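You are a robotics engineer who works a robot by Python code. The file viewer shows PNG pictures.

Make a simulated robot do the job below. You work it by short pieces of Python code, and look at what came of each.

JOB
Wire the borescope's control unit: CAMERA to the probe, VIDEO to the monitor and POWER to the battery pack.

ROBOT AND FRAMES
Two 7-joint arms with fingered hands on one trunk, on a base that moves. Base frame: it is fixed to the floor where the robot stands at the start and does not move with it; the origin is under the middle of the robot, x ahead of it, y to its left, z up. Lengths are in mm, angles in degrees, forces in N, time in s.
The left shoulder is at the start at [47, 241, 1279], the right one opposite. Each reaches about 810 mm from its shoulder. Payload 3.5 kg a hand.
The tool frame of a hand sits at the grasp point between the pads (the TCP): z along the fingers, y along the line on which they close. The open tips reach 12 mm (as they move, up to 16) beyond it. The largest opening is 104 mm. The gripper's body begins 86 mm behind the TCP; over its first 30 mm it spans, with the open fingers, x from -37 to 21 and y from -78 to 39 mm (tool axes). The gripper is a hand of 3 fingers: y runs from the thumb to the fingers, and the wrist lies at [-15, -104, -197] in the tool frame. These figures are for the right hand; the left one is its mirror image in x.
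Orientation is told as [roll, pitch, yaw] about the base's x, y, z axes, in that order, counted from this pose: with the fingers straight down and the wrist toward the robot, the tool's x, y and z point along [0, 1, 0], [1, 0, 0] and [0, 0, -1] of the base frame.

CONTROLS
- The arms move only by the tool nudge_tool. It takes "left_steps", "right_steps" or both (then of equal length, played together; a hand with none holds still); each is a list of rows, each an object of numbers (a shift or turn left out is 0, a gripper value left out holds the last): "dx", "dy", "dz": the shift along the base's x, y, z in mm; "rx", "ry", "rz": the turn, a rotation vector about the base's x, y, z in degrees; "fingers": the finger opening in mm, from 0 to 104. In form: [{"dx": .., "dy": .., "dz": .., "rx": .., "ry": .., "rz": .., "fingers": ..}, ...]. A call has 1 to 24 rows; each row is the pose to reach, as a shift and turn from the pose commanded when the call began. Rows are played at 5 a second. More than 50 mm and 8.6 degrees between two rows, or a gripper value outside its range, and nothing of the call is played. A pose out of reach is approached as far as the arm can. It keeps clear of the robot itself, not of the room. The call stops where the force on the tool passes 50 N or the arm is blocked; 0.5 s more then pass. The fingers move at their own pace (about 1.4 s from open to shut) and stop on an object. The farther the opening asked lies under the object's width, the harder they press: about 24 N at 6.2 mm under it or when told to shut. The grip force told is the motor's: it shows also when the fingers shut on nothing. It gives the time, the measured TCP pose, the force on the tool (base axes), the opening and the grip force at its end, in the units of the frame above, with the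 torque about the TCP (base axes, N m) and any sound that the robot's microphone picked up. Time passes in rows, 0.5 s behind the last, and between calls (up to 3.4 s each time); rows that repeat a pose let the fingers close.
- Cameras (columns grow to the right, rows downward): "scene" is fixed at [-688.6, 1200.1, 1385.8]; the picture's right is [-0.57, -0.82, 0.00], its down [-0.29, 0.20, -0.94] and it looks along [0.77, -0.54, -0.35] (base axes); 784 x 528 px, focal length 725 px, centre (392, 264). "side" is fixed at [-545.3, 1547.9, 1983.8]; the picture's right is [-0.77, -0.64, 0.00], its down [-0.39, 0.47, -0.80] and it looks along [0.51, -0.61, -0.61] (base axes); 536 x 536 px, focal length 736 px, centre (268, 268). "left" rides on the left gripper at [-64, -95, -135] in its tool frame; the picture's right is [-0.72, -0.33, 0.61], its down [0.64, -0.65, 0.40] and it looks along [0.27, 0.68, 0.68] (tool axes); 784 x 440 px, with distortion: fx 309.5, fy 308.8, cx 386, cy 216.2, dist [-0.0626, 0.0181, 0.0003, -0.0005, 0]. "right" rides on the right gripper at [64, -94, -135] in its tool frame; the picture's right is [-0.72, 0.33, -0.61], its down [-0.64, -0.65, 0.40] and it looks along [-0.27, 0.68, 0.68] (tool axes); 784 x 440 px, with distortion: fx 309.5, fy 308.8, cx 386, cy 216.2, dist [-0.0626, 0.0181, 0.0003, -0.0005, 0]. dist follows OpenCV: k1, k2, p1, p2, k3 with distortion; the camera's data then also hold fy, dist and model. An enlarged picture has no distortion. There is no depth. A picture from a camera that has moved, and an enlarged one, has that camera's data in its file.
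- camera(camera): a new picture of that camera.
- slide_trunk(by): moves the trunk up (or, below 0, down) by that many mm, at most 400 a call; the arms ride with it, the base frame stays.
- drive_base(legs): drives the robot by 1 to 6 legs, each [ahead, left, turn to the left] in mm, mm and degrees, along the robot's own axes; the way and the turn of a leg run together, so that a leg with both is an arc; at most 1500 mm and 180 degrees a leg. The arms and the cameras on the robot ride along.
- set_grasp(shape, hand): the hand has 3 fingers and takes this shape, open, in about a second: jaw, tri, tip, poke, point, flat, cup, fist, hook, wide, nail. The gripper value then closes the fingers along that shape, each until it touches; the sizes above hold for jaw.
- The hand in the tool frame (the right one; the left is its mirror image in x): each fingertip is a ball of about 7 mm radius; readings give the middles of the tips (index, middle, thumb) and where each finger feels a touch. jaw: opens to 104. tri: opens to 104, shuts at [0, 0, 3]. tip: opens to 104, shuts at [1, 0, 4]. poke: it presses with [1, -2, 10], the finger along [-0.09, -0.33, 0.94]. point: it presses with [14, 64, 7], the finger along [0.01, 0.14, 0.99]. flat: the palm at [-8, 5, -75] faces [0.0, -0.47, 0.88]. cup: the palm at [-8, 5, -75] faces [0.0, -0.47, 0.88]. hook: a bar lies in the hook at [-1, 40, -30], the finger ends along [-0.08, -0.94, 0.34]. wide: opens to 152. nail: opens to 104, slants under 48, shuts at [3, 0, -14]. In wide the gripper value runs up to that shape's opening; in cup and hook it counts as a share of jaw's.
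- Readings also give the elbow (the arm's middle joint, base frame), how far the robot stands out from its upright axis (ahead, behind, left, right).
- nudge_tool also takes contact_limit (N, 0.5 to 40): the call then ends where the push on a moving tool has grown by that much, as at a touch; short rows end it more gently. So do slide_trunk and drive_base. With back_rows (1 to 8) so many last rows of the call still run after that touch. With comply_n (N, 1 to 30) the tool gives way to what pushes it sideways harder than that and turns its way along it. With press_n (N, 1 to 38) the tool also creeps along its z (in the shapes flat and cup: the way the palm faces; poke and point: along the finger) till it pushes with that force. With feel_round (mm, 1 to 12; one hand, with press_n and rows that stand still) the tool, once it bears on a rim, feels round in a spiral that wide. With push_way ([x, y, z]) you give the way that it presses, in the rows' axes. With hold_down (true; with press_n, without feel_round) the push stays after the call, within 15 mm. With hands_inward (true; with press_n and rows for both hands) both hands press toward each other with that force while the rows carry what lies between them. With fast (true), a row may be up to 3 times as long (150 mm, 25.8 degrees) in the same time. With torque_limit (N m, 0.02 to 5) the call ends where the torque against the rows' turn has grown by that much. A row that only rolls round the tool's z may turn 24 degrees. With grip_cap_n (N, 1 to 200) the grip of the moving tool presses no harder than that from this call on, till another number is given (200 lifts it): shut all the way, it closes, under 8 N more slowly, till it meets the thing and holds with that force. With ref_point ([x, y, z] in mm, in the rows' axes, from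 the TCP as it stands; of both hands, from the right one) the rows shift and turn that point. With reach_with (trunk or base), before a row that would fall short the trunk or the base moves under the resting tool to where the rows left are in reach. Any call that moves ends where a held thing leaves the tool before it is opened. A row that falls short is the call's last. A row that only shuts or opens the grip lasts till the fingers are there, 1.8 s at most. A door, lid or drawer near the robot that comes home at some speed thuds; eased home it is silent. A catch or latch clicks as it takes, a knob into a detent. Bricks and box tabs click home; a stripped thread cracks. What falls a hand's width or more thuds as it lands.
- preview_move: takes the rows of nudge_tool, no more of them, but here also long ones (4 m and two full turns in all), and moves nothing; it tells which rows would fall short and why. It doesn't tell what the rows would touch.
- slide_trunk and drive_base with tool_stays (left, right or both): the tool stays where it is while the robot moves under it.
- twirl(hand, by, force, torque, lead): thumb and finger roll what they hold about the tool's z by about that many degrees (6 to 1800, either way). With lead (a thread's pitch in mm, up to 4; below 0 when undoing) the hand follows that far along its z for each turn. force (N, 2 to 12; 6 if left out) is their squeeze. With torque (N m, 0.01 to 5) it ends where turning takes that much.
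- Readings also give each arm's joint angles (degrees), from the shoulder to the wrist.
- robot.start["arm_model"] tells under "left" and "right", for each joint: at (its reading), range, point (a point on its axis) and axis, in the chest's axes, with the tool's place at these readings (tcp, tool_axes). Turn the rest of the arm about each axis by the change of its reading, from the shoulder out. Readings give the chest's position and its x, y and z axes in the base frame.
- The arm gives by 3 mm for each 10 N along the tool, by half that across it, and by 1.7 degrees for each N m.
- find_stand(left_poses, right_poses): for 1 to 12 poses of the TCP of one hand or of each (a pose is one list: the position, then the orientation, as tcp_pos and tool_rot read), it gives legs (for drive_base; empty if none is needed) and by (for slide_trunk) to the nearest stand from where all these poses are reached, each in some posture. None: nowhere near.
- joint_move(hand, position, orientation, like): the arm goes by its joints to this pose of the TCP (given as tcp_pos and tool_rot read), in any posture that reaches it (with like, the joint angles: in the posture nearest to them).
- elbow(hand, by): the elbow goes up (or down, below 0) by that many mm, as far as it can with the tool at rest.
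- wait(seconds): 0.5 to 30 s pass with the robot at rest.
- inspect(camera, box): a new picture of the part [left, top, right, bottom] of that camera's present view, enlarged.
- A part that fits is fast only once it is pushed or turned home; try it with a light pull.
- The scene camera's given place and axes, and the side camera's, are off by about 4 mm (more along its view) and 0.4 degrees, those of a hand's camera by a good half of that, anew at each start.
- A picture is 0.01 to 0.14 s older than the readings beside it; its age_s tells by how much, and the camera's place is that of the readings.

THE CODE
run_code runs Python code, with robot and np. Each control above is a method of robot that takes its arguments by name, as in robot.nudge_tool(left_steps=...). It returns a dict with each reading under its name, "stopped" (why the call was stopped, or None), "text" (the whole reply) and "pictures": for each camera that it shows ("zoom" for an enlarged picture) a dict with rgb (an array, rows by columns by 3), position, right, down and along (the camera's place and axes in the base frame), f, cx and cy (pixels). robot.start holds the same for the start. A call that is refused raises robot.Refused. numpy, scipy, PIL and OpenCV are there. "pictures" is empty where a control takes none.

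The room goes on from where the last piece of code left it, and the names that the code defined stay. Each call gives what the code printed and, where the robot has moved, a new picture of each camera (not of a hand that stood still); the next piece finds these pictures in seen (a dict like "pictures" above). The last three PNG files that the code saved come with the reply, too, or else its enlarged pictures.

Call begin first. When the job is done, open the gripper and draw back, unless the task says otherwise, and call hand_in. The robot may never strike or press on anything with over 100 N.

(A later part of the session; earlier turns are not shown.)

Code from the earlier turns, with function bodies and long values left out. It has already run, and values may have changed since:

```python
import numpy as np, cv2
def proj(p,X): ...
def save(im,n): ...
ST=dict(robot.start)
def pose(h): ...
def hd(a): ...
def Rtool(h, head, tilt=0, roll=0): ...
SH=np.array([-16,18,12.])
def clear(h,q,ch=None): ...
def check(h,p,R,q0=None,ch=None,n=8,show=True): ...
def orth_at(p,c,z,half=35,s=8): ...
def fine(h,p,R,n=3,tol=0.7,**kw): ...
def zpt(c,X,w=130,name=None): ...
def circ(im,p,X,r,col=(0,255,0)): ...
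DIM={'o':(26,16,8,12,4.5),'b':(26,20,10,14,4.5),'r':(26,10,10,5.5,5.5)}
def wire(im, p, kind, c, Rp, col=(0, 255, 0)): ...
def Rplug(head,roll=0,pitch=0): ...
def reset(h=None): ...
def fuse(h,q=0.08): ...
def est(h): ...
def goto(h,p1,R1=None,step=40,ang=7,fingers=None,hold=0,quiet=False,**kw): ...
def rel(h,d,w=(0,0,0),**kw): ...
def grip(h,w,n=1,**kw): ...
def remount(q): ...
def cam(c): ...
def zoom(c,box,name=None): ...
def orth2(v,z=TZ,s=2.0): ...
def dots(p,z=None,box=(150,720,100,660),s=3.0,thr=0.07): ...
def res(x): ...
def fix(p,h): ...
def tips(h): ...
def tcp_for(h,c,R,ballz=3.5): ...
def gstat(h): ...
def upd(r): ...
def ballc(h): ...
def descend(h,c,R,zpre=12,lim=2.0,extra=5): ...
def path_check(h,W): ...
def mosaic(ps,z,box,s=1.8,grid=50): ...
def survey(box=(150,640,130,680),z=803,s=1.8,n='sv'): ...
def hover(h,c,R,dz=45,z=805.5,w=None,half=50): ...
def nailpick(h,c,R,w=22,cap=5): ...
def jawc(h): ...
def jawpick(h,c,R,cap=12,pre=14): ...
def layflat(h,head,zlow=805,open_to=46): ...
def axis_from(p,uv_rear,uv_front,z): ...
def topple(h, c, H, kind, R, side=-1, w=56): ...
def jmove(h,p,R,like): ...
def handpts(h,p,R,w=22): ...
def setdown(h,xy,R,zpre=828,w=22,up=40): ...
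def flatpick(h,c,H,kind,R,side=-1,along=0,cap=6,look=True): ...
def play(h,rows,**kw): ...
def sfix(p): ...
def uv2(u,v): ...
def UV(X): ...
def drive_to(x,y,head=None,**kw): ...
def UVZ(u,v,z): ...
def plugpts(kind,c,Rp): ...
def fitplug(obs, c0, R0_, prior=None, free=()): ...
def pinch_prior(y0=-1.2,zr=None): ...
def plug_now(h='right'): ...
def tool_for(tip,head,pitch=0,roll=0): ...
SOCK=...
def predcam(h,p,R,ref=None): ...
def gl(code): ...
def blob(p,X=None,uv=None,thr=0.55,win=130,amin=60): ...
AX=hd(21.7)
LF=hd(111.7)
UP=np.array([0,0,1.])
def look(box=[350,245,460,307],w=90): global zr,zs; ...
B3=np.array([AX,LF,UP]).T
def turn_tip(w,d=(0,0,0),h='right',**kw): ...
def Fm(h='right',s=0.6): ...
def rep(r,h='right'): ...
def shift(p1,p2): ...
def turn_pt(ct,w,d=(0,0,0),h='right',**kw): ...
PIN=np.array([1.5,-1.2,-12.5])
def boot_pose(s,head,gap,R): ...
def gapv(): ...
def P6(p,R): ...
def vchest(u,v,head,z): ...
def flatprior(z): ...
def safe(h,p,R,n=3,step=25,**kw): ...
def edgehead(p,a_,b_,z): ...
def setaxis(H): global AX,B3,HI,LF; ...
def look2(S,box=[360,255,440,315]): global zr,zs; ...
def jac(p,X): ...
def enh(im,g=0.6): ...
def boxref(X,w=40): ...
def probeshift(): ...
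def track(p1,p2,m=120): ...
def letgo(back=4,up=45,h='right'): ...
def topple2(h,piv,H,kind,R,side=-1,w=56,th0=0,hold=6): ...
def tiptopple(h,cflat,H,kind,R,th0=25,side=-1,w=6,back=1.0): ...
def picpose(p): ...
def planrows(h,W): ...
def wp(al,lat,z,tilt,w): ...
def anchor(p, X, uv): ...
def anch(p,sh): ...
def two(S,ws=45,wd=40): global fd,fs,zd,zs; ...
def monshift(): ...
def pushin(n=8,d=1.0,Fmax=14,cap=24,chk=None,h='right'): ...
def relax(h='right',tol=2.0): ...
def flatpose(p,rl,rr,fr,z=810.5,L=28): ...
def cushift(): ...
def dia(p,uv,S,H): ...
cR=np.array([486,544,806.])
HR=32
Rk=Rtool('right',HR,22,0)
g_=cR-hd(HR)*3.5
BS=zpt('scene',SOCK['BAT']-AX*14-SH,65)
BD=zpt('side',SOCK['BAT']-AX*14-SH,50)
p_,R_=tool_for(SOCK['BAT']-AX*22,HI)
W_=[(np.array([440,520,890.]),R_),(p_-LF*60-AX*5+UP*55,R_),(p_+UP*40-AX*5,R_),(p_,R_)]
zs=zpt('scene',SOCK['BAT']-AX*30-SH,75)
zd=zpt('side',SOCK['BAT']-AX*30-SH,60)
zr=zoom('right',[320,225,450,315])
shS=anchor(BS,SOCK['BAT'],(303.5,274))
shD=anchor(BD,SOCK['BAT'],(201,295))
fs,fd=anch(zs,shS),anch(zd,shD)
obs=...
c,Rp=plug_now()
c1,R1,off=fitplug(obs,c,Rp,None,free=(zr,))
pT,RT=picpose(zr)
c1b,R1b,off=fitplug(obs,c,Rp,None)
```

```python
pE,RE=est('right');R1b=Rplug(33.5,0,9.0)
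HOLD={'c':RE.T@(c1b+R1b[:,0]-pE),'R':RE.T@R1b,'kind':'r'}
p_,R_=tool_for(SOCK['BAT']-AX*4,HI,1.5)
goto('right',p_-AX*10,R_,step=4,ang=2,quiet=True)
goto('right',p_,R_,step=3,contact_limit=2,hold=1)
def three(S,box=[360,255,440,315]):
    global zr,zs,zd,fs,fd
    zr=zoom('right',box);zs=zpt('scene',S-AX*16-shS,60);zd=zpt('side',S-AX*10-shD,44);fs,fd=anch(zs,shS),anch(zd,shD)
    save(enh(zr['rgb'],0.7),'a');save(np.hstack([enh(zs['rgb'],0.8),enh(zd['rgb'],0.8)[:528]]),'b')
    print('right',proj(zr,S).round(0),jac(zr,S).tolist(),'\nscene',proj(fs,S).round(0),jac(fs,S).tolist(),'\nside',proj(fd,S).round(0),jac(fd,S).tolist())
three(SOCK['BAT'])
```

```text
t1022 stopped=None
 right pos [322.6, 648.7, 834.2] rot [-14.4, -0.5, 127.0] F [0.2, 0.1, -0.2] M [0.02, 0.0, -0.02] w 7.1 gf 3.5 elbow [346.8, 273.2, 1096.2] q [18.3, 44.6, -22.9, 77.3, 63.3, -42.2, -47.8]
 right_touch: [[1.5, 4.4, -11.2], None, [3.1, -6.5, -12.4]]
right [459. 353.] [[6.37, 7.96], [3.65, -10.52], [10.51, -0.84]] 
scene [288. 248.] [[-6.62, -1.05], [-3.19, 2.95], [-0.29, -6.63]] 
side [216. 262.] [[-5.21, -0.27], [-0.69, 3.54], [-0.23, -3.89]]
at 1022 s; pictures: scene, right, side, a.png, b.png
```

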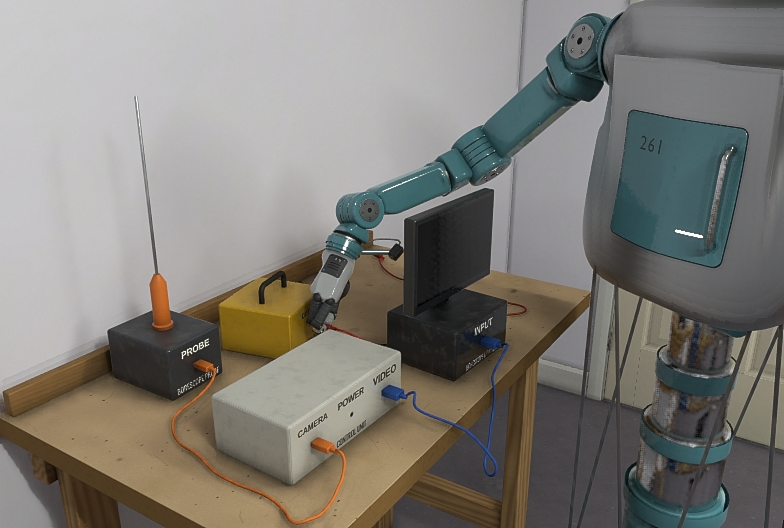

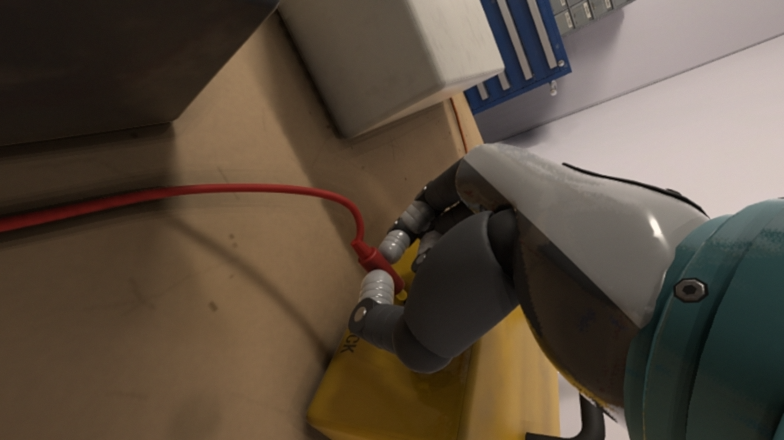

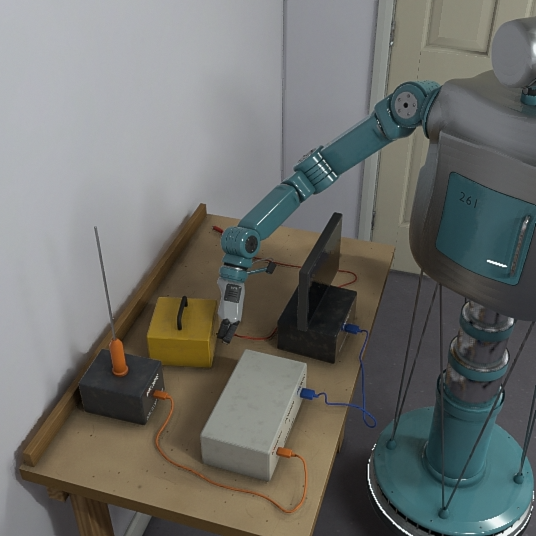

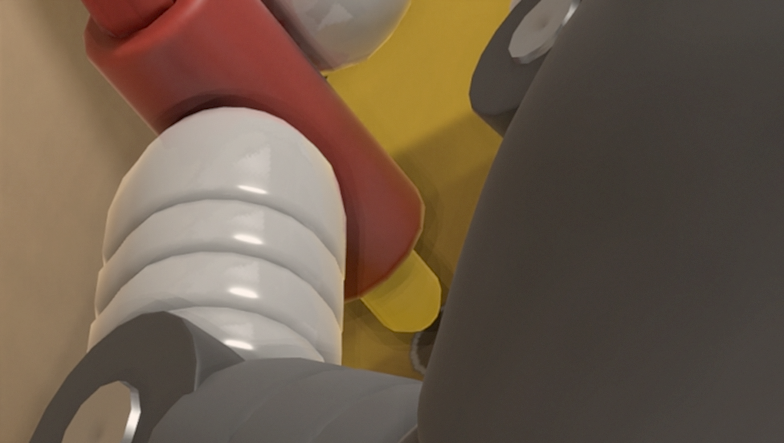

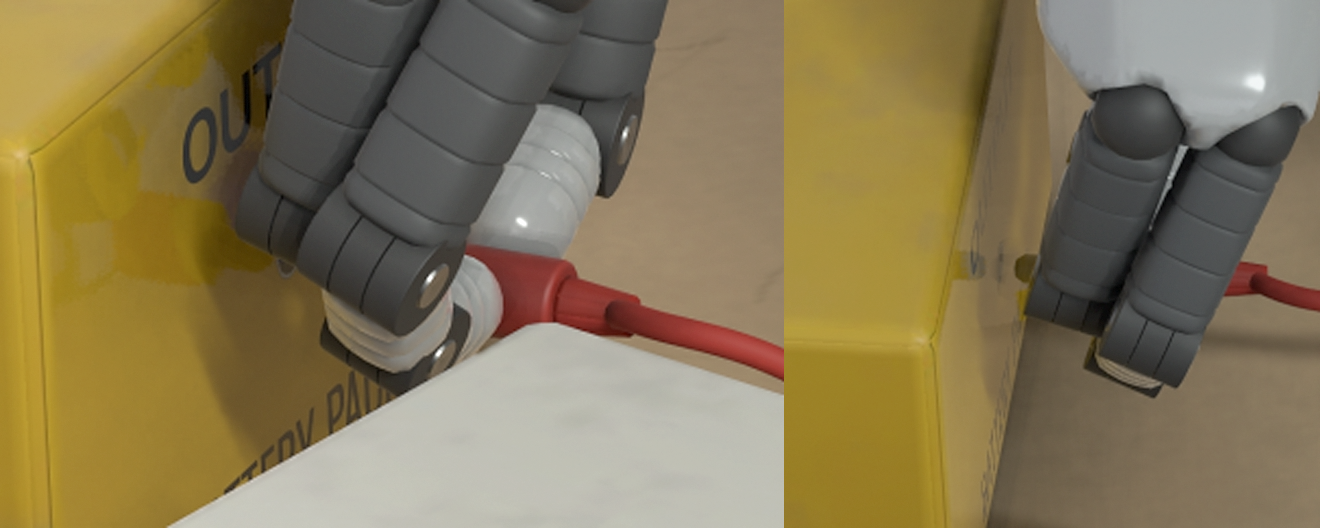

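```python
rel('right',LF*0.4+UP*0.6,step=1,quiet=True)
pC=pose('right')[0]
r=rel('right',AX*9,step=0.6,contact_limit=1.8,quiet=True);rep(r)
three(SOCK['BAT'])
BREF=zoom('scene',[245,265,295,299])
def batshift():return track(BREF,zoom('scene',[245,265,295,299]))
```

```text
t1026 stopped=stopped in row 14 (right hand): the force on the tool changed by as much as was asked; the commanded pose now lies on the row's line, as far along as the tool got
 right pos [327.2, 650.3, 835.6] rot [-14.4, -0.4, 127.0] F [0.0, 0.3, -0.1] M [0.03, 0.0, 0.02] w 6.6 gf 3.3 elbow [344.8, 277.5, 1095.7] q [19.0, 44.6, -22.8, 76.2, 64.4, -42.5, -49.1]
 right_touch: [[0.0, 4.5, -8.9], None, [2.2, -7.1, -10.2]]
[ 5.  -1.3  1.6] F [ 0.2  0.2 -0.1] M [ 0. -0.  0.] gf 3.3 w 6.6 stopped in row 14 (right hand): the force on the tool changed by as much as was asked; the commanded pose now lies on the row's line, as far along as the tool got
right [413. 296.] [[6.48, 8.09], [3.85, -10.31], [10.35, -1.01]] 
scene [288. 248.] [[-6.62, -1.05], [-3.19, 2.95], [-0.29, -6.63]] 
side [216. 262.] [[-5.21, -0.27], [-0.69, 3.54], [-0.23, -3.89]]
at 1026 s; pictures: scene, right, side, a.png, b.png
```

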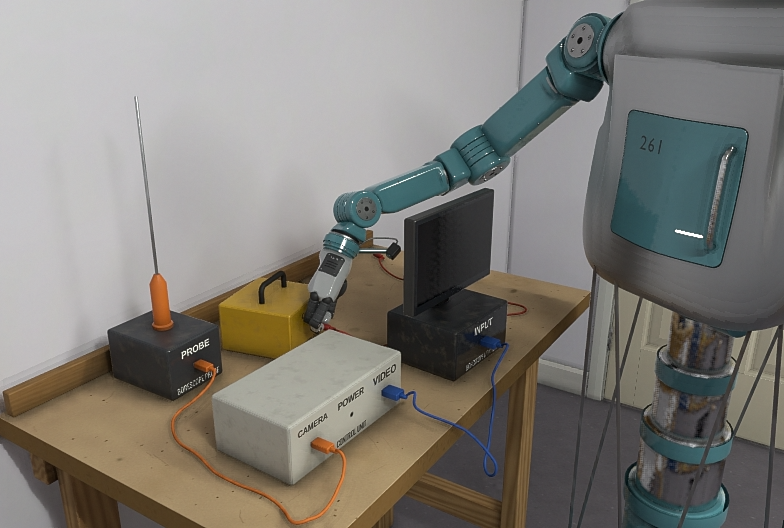

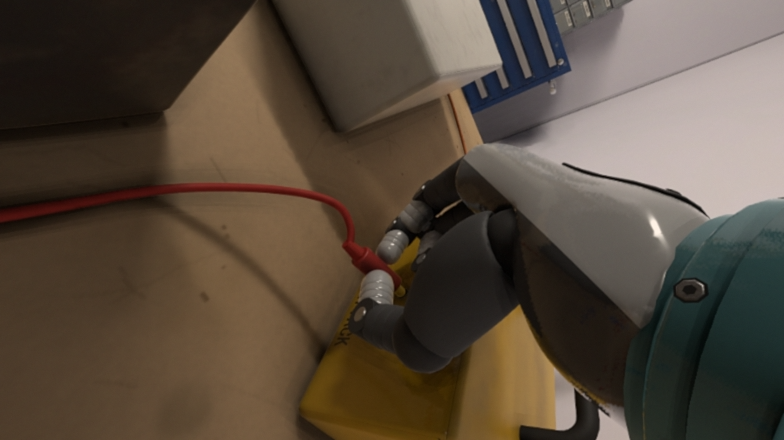

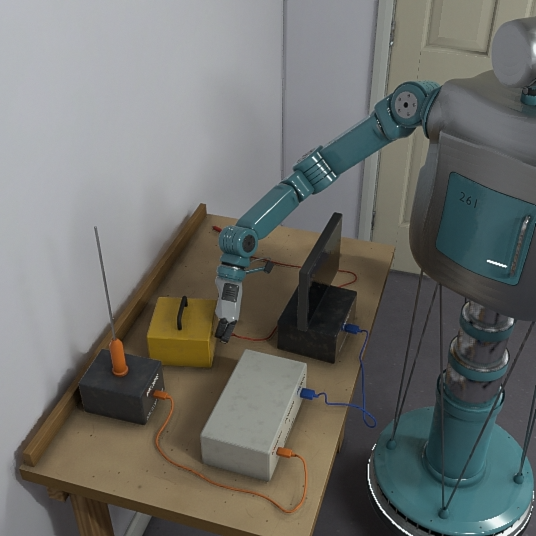

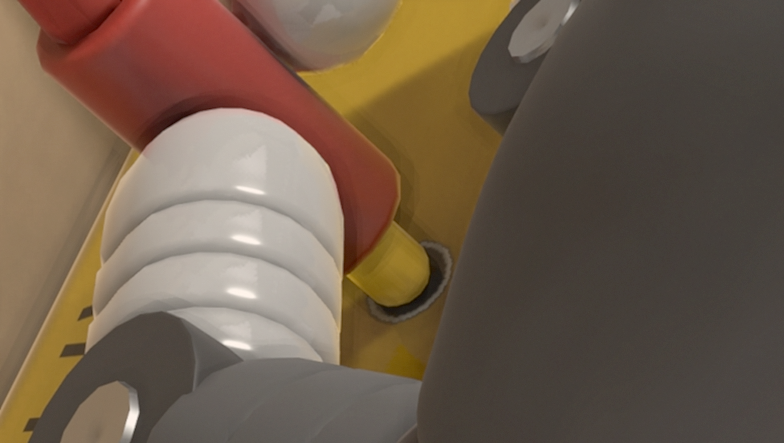

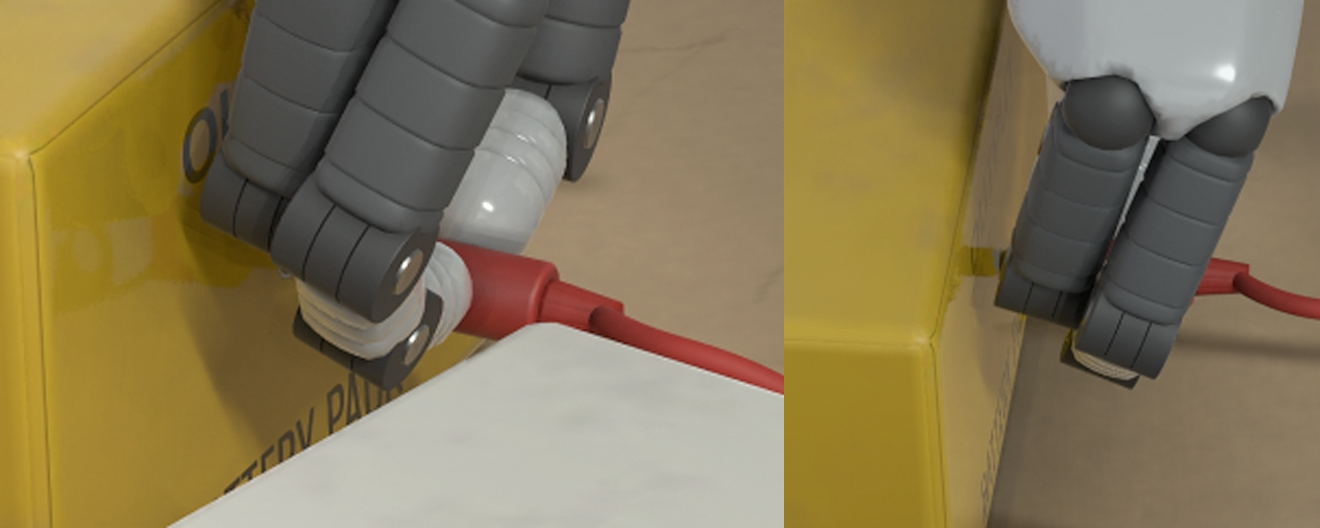

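```python
import inspect as _i
print(HOLD, PIN, DIM, SOCK)
three(SOCK['BAT'])
```

```text
{'c': array([ -2.5,  -1.5, -10.2]), 'R': array([[-1. , -0. , -0.2],
       [-0. ,  1. ,  0. ],
       [ 0.2,  0. , -1. ]]), 'kind': 'r'} [  1.5  -1.2 -12.5] {'o': (26, 16, 8, 12, 4.5), 'b': (28, 20, 10, 14, 4.5), 'r': (28, 11, 11, 5.5, 5.5)} {'CAM': array([ 24.4, 828.2, 844.5]), 'POW': array([ 53.3, 755. , 844.5]), 'VID': array([ 80.2, 679.9, 844.5]), 'MON': array([123. , 452.6, 844.5]), 'PRB': array([316.1, 876.6, 844.5]), 'BAT': array([344.3, 662.1, 844.5])}
right [413. 296.] [[6.48, 8.09], [3.85, -10.31], [10.35, -1.01]] 
scene [288. 248.] [[-6.62, -1.05], [-3.19, 2.95], [-0.29, -6.63]] 
side [216. 262.] [[-5.21, -0.27], [-0.69, 3.54], [-0.23, -3.89]]
at 1026 s; pictures: a.png, b.png
```

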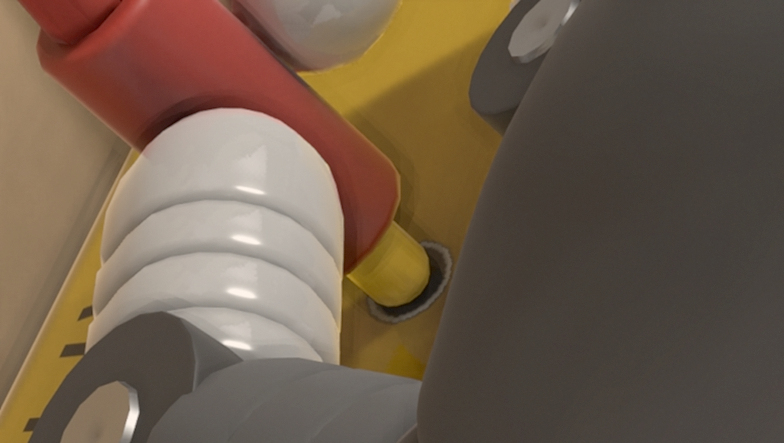

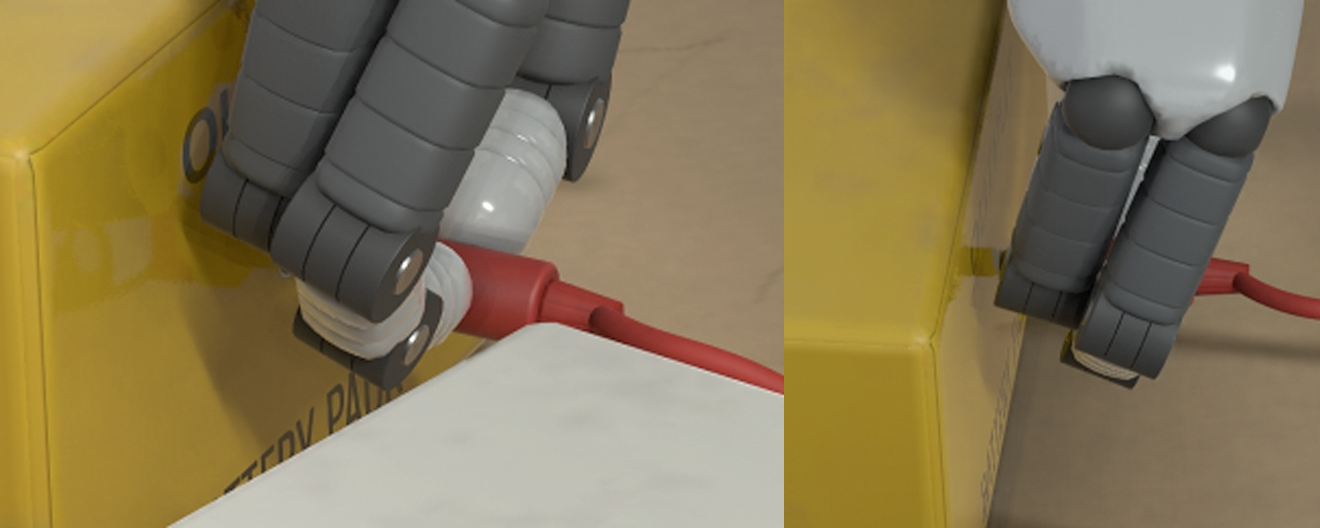

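```python
S=SOCK['BAT']
zr2=zoom('right',[340,225,460,325])
im=enh(zr2['rgb'],0.7).copy()
wire(im,zr2,'r',S-AX*22,Rplug(HI,0,0))
c_,R_=plug_now()
print(c_,(c_-S)@B3,R_[:,0]@B3)
wire(im,zr2,'r',c_,R_,(0,0,255))
save(im,'a')
ims=[]
for f in (fs,fd):
    im=enh(f['rgb'],0.8).copy();wire(im,f,'r',S-AX*22,Rplug(HI,0,0));ims.append(im[:528])
save(np.hstack(ims),'b')
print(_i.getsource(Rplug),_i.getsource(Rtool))
print((tips('right')-S)@B3)
```

```text
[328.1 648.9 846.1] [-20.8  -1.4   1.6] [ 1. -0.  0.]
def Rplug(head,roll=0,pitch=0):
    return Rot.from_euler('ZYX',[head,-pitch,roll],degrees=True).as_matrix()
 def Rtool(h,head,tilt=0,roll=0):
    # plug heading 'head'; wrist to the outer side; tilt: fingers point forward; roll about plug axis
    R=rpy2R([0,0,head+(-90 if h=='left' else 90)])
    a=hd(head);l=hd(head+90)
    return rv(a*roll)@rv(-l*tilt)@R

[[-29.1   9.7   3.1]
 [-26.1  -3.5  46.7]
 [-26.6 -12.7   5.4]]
at 1026 s; pictures: a.png, b.png
```

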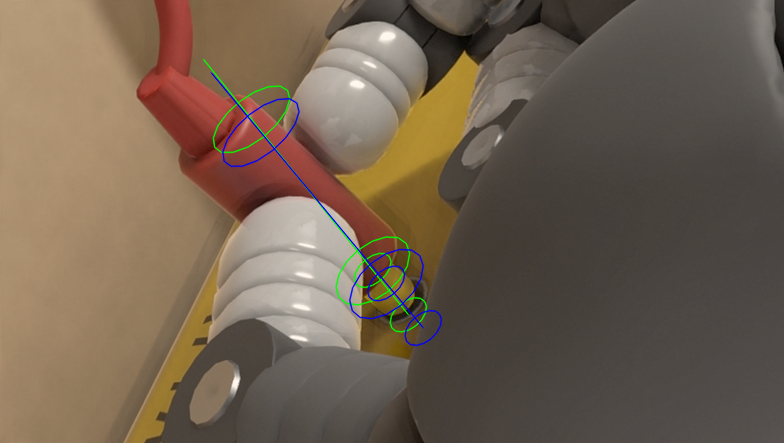

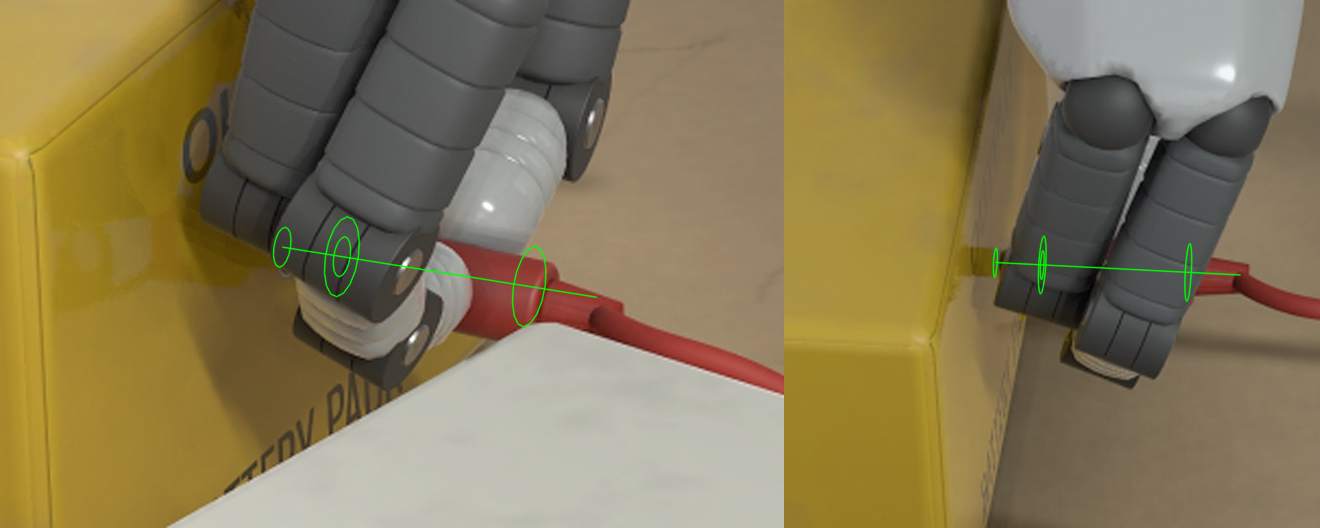

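```python
print(ST['right_wrist_force'],np.array(ST['right_wrist_force'])@B3)
p,R=pose('right');tipT=R.T@(S-AX*0.5-p);print(tipT)
r=turn_pt(tipT,LF*3.5-UP*4.5,-AX*0.5,step=1,ang=1.5,quiet=True,hold=2);rep(r)
def look(S,box=[340,225,460,325]):
    global zr2,zs,zd,fs,fd
    zr2=zoom('right',box);zs=zpt('scene',S-AX*16-shS,60);zd=zpt('side',S-AX*10-shD,44);fs,fd=anch(zs,shS),anch(zd,shD)
    im=enh(zr2['rgb'],0.7).copy();wire(im,zr2,'r',S-AX*23,Rplug(HI,0,0));save(im,'a');ims=[]
    for f in (fs,fd):
        im=enh(f['rgb'],0.8).copy();wire(im,f,'r',S-AX*23,Rplug(HI,0,0));ims.append(im[:528])
    save(np.hstack(ims),'b')
    z=zpt('right',S-AX*4,48);save(enh(z['rgb'],0.6),'c');print('S in c',proj(z,S).round(0),jac(z,S).tolist())
look(S)
```

```text
[0.0, 0.3, -0.1] [ 0.2  0.2 -0.1]
[-21.8  -0.8  -3.6]
[4.7 1.3 2.7] F [-0.5  0.1 -1.2] M [-0.  0.  0.] gf 4.2 w 6.7 None
S in c [446. 283.] [[14.91, 14.47], [6.64, -22.2], [20.14, -2.9]]
at 1027 s; pictures: scene, right, side, a.png, b.png, c.png
```

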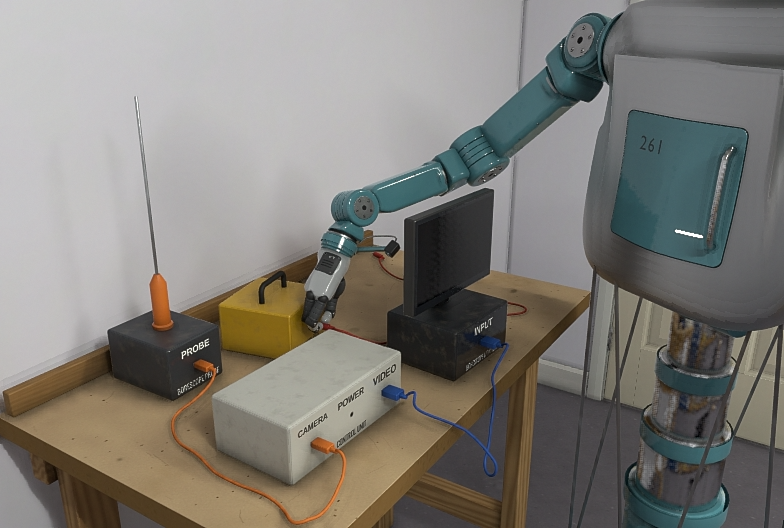

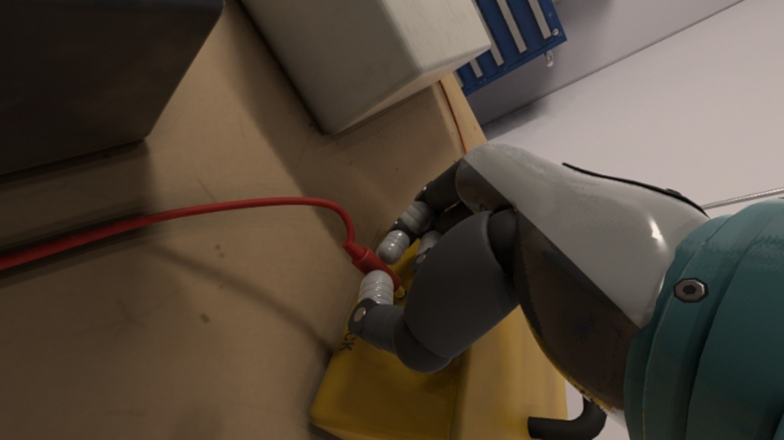

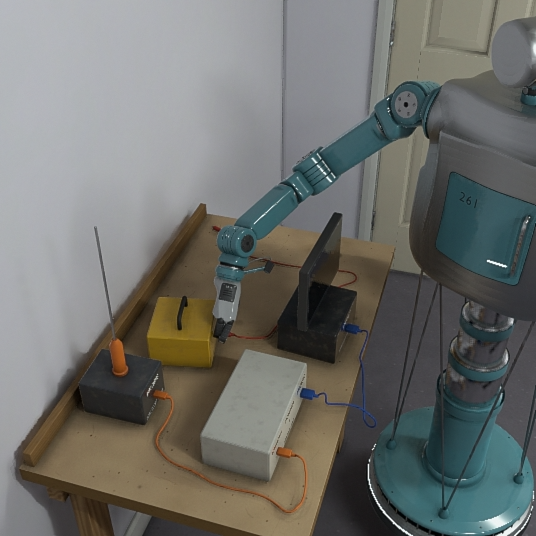

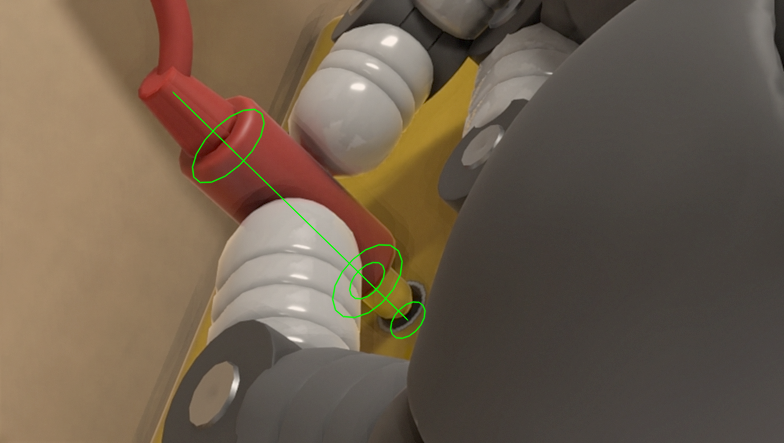

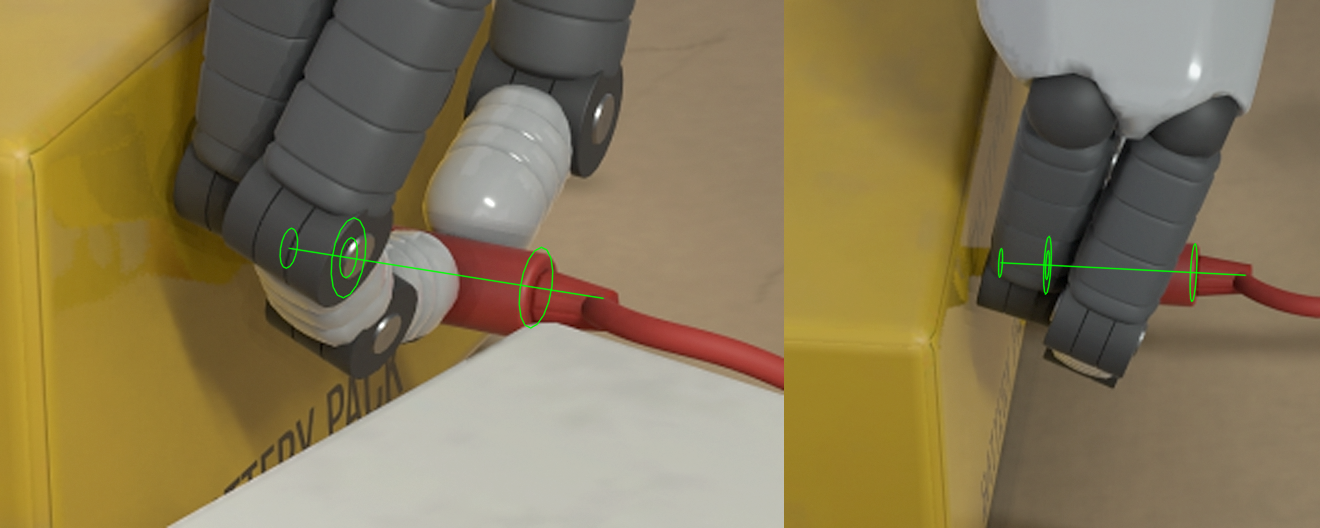

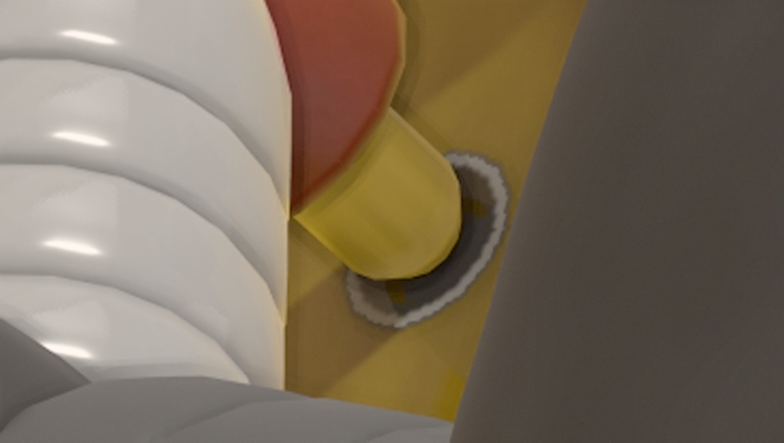

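```python
print(ST['right_fingertips'],((tips('right')-S)@B3).round(1))
for i in range(6):
    r=rel('right',AX*0.6,step=0.6,quiet=True,hold=2);rep(r);print('  ',ST.get('right_touch'))
    F=np.array(r['right_wrist_force'])@B3
    t=ST.get('right_touch')
    if F[0]<-1.6 or (t and t[1]):break
look(S)
```

```text
[[3.5, 10.1, -13.9], [-8.5, -3.2, -55.2], [2.5, -12.7, -15.5]] [[-26.6  13.2   5.2]
 [-23.2  -0.5  48. ]
 [-27.   -9.6   6.9]]
[4.7 1.3 2.6] F [ 1.2  0.4 -1.1] M [-0.  0.  0.] gf 3.9 w 6.7 None
   [[-0.1, 3.6, -9.3], None, [1.8, -7.4, -9.4]]
[5.1 1.1 1.4] F [-0.3 -0.  -0.1] M [-0. -0.  0.] gf 3.4 w 6.7 None
   [[-1.3, 3.9, -8.8], None, [1.0, -6.4, -10.2]]
[4.3 2.3 1.7] F [-2.   0.2 -0.3] M [-0. -0.  0.] gf 3.7 w 6.7 None
   [[-0.3, 4.2, -8.8], None, [2.3, -6.7, -9.6]]
S in c [453. 274.] [[15.08, 14.71], [6.79, -22.32], [20.31, -3.02]]
at 1030 s; pictures: scene, side, a.png, b.png, c.png
```

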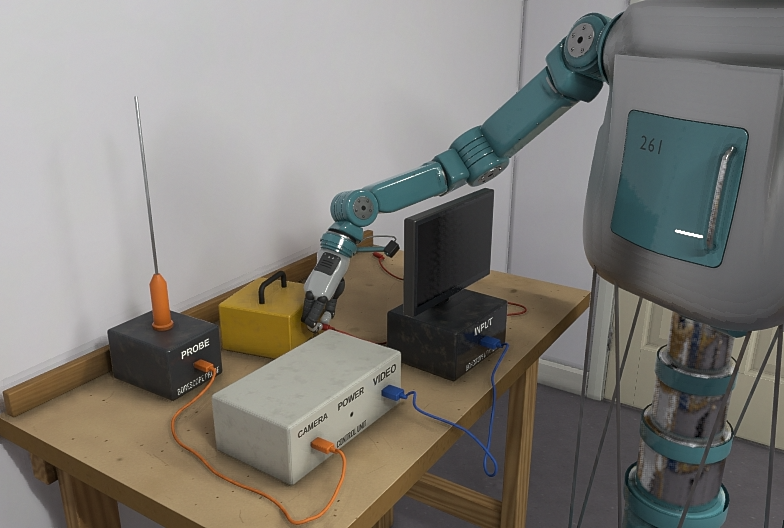

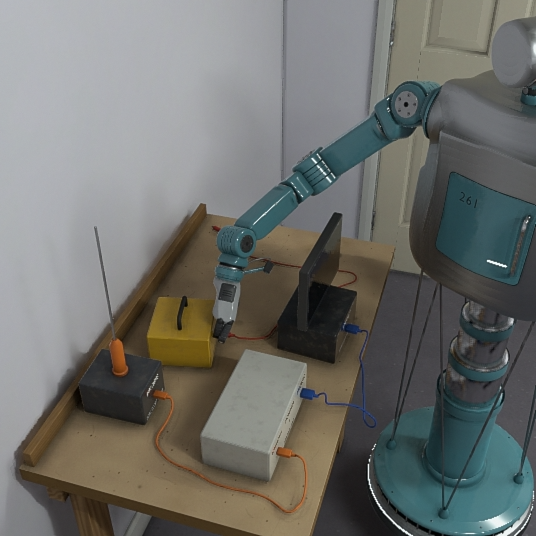

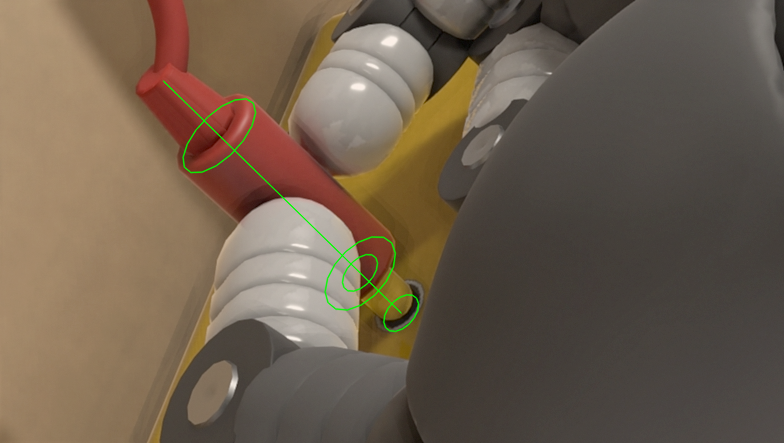

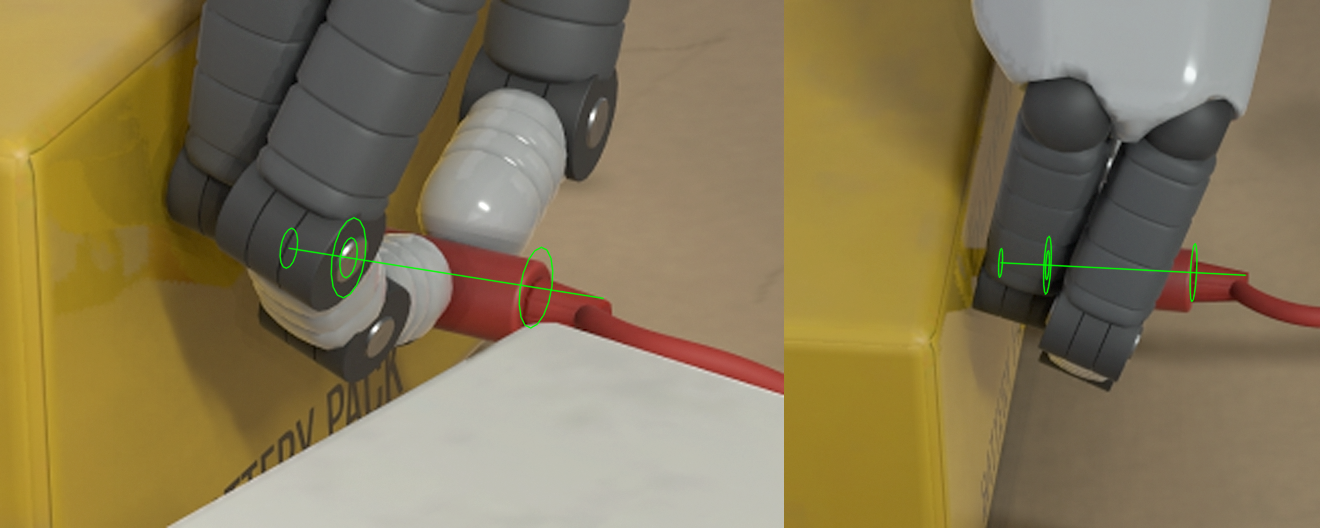

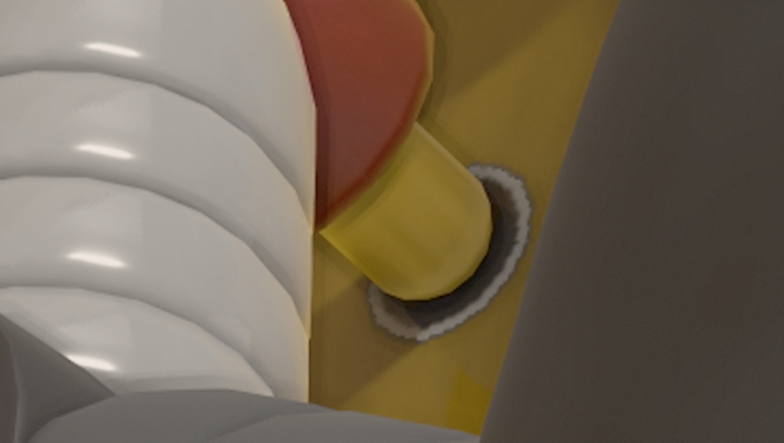

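```python
for i in range(3):
    r=rel('right',AX*0.6+UP*0.15,step=0.7,quiet=True,hold=5);rep(r);print('  ',ST.get('right_touch'))
    F=np.array(r['right_wrist_force'])@B3
    t=ST.get('right_touch')
    if F[0]<-2.2 or (t and t[1]):break
look(S)
```

```text
[6.4 1.8 2.6] F [-1.2 -0.5  0.2] M [-0. -0.  0.] gf 3.4 w 6.2 None
   [[-1.3, 3.9, -7.4], None, [-0.1, -8.8, -9.2]]
[7.2 1.3 2.1] F [-1.9  0.6 -1.5] M [ 0.  0. -0.] gf 8.1 w 6.2 None
   [[-1.6, 3.9, -8.0], None, [-1.2, -8.1, -7.8]]
[7.2 1.3 2.1] F [-3.1  0.7 -0.2] M [-0.  -0.1  0. ] gf 8.0 w 6.1 None
   [[-0.6, 3.9, -8.6], None, [-1.7, -8.0, -7.6]]
S in c [446. 275.] [[15.12, 14.83], [6.91, -22.15], [20.22, -3.14]]
at 1035 s; pictures: scene, side, a.png, b.png, c.png
```

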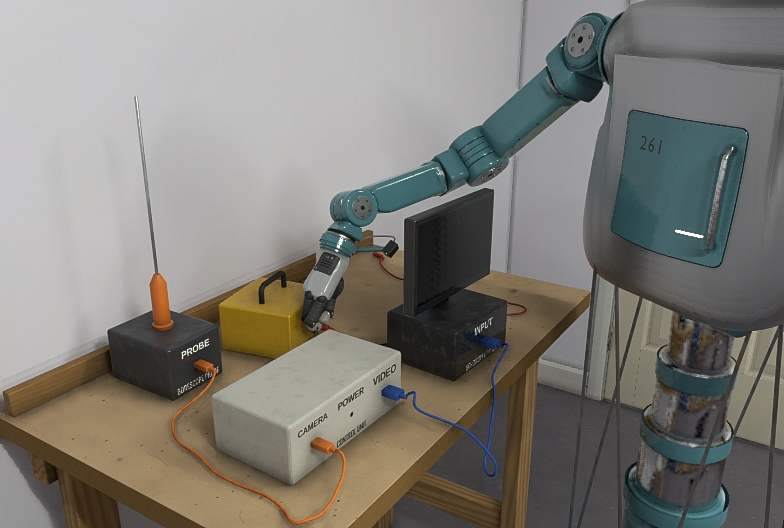

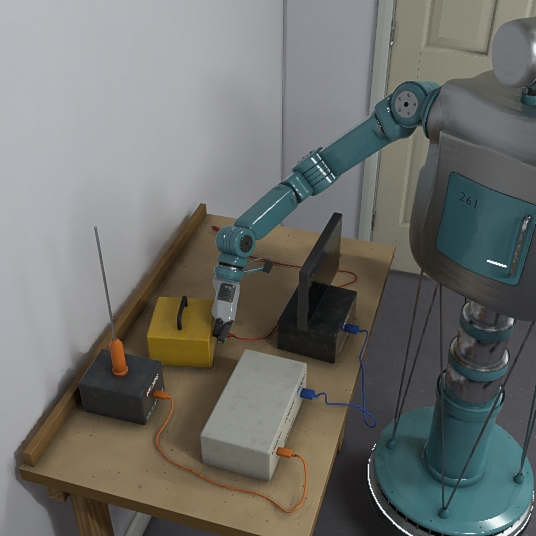

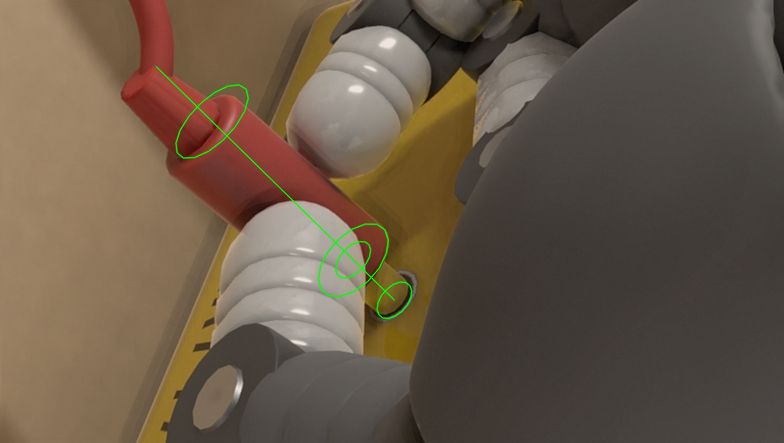

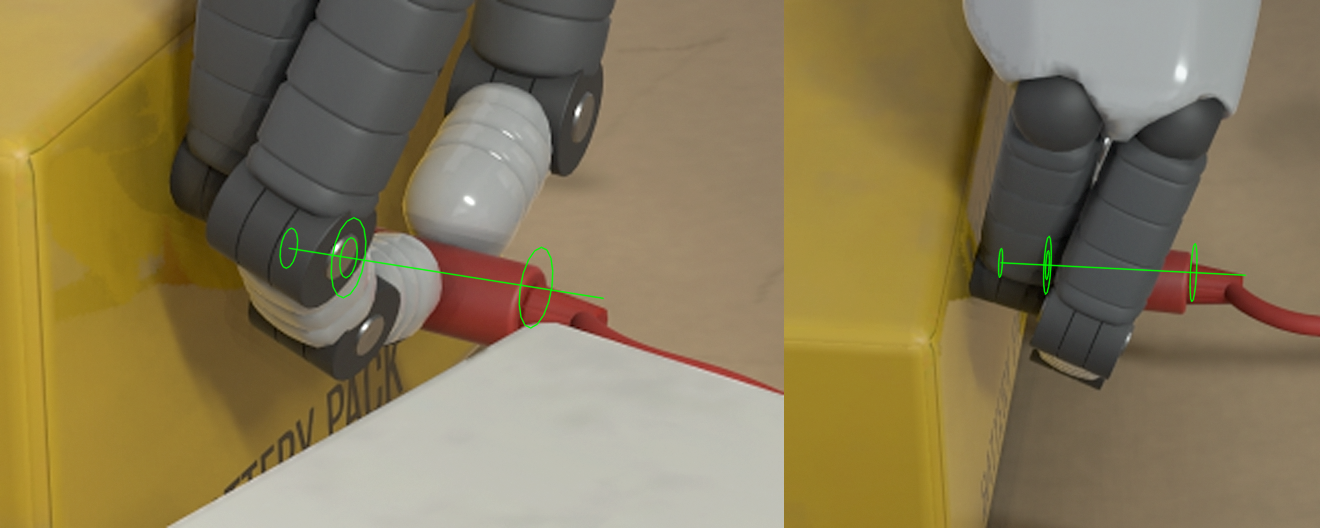

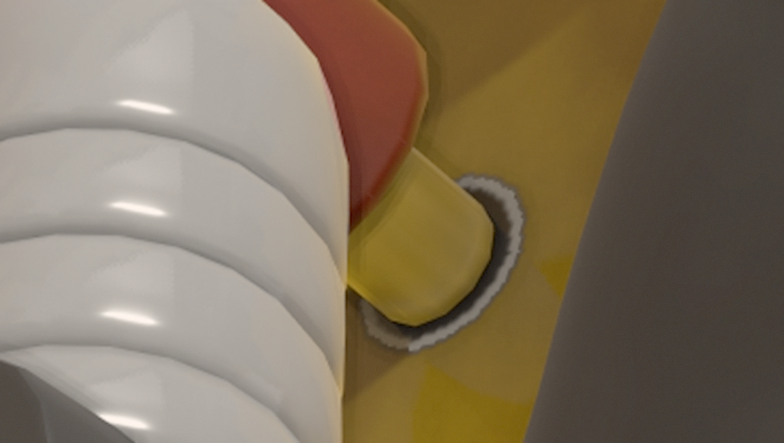

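```python
PT=np.array([-1,-2,-8.3])
r=rel('right',UP*1.5,step=0.7,quiet=True,hold=4);rep(r);print('  ',ST.get('right_touch'))
r=turn_pt(PT,-LF*4,step=1,ang=1.5,quiet=True,hold=4);rep(r);print('  ',ST.get('right_touch'))
look(S)
```

```text
[ 7.2 -0.4  3.6] F [-2.2  0.4 -1.1] M [ 0. -0.  0.] gf 7.9 w 6.0 None
   [[-0.7, 4.2, -7.7], [-13.6, 26.6, -27.7], [-1.4, -7.5, -8.6]]
[8.1 1.2 3.7] F [-0.2  0.   0.4] M [ 0. -0. -0.] gf 3.7 w 6.6 None
   [[-0.1, 4.5, -8.5], None, [0.6, -8.5, -8.8]]
S in c [452. 274.] [[13.69, 14.91], [7.05, -21.99], [20.93, -2.01]]
at 1038 s; pictures: scene, right, side, a.png, b.png, c.png
```

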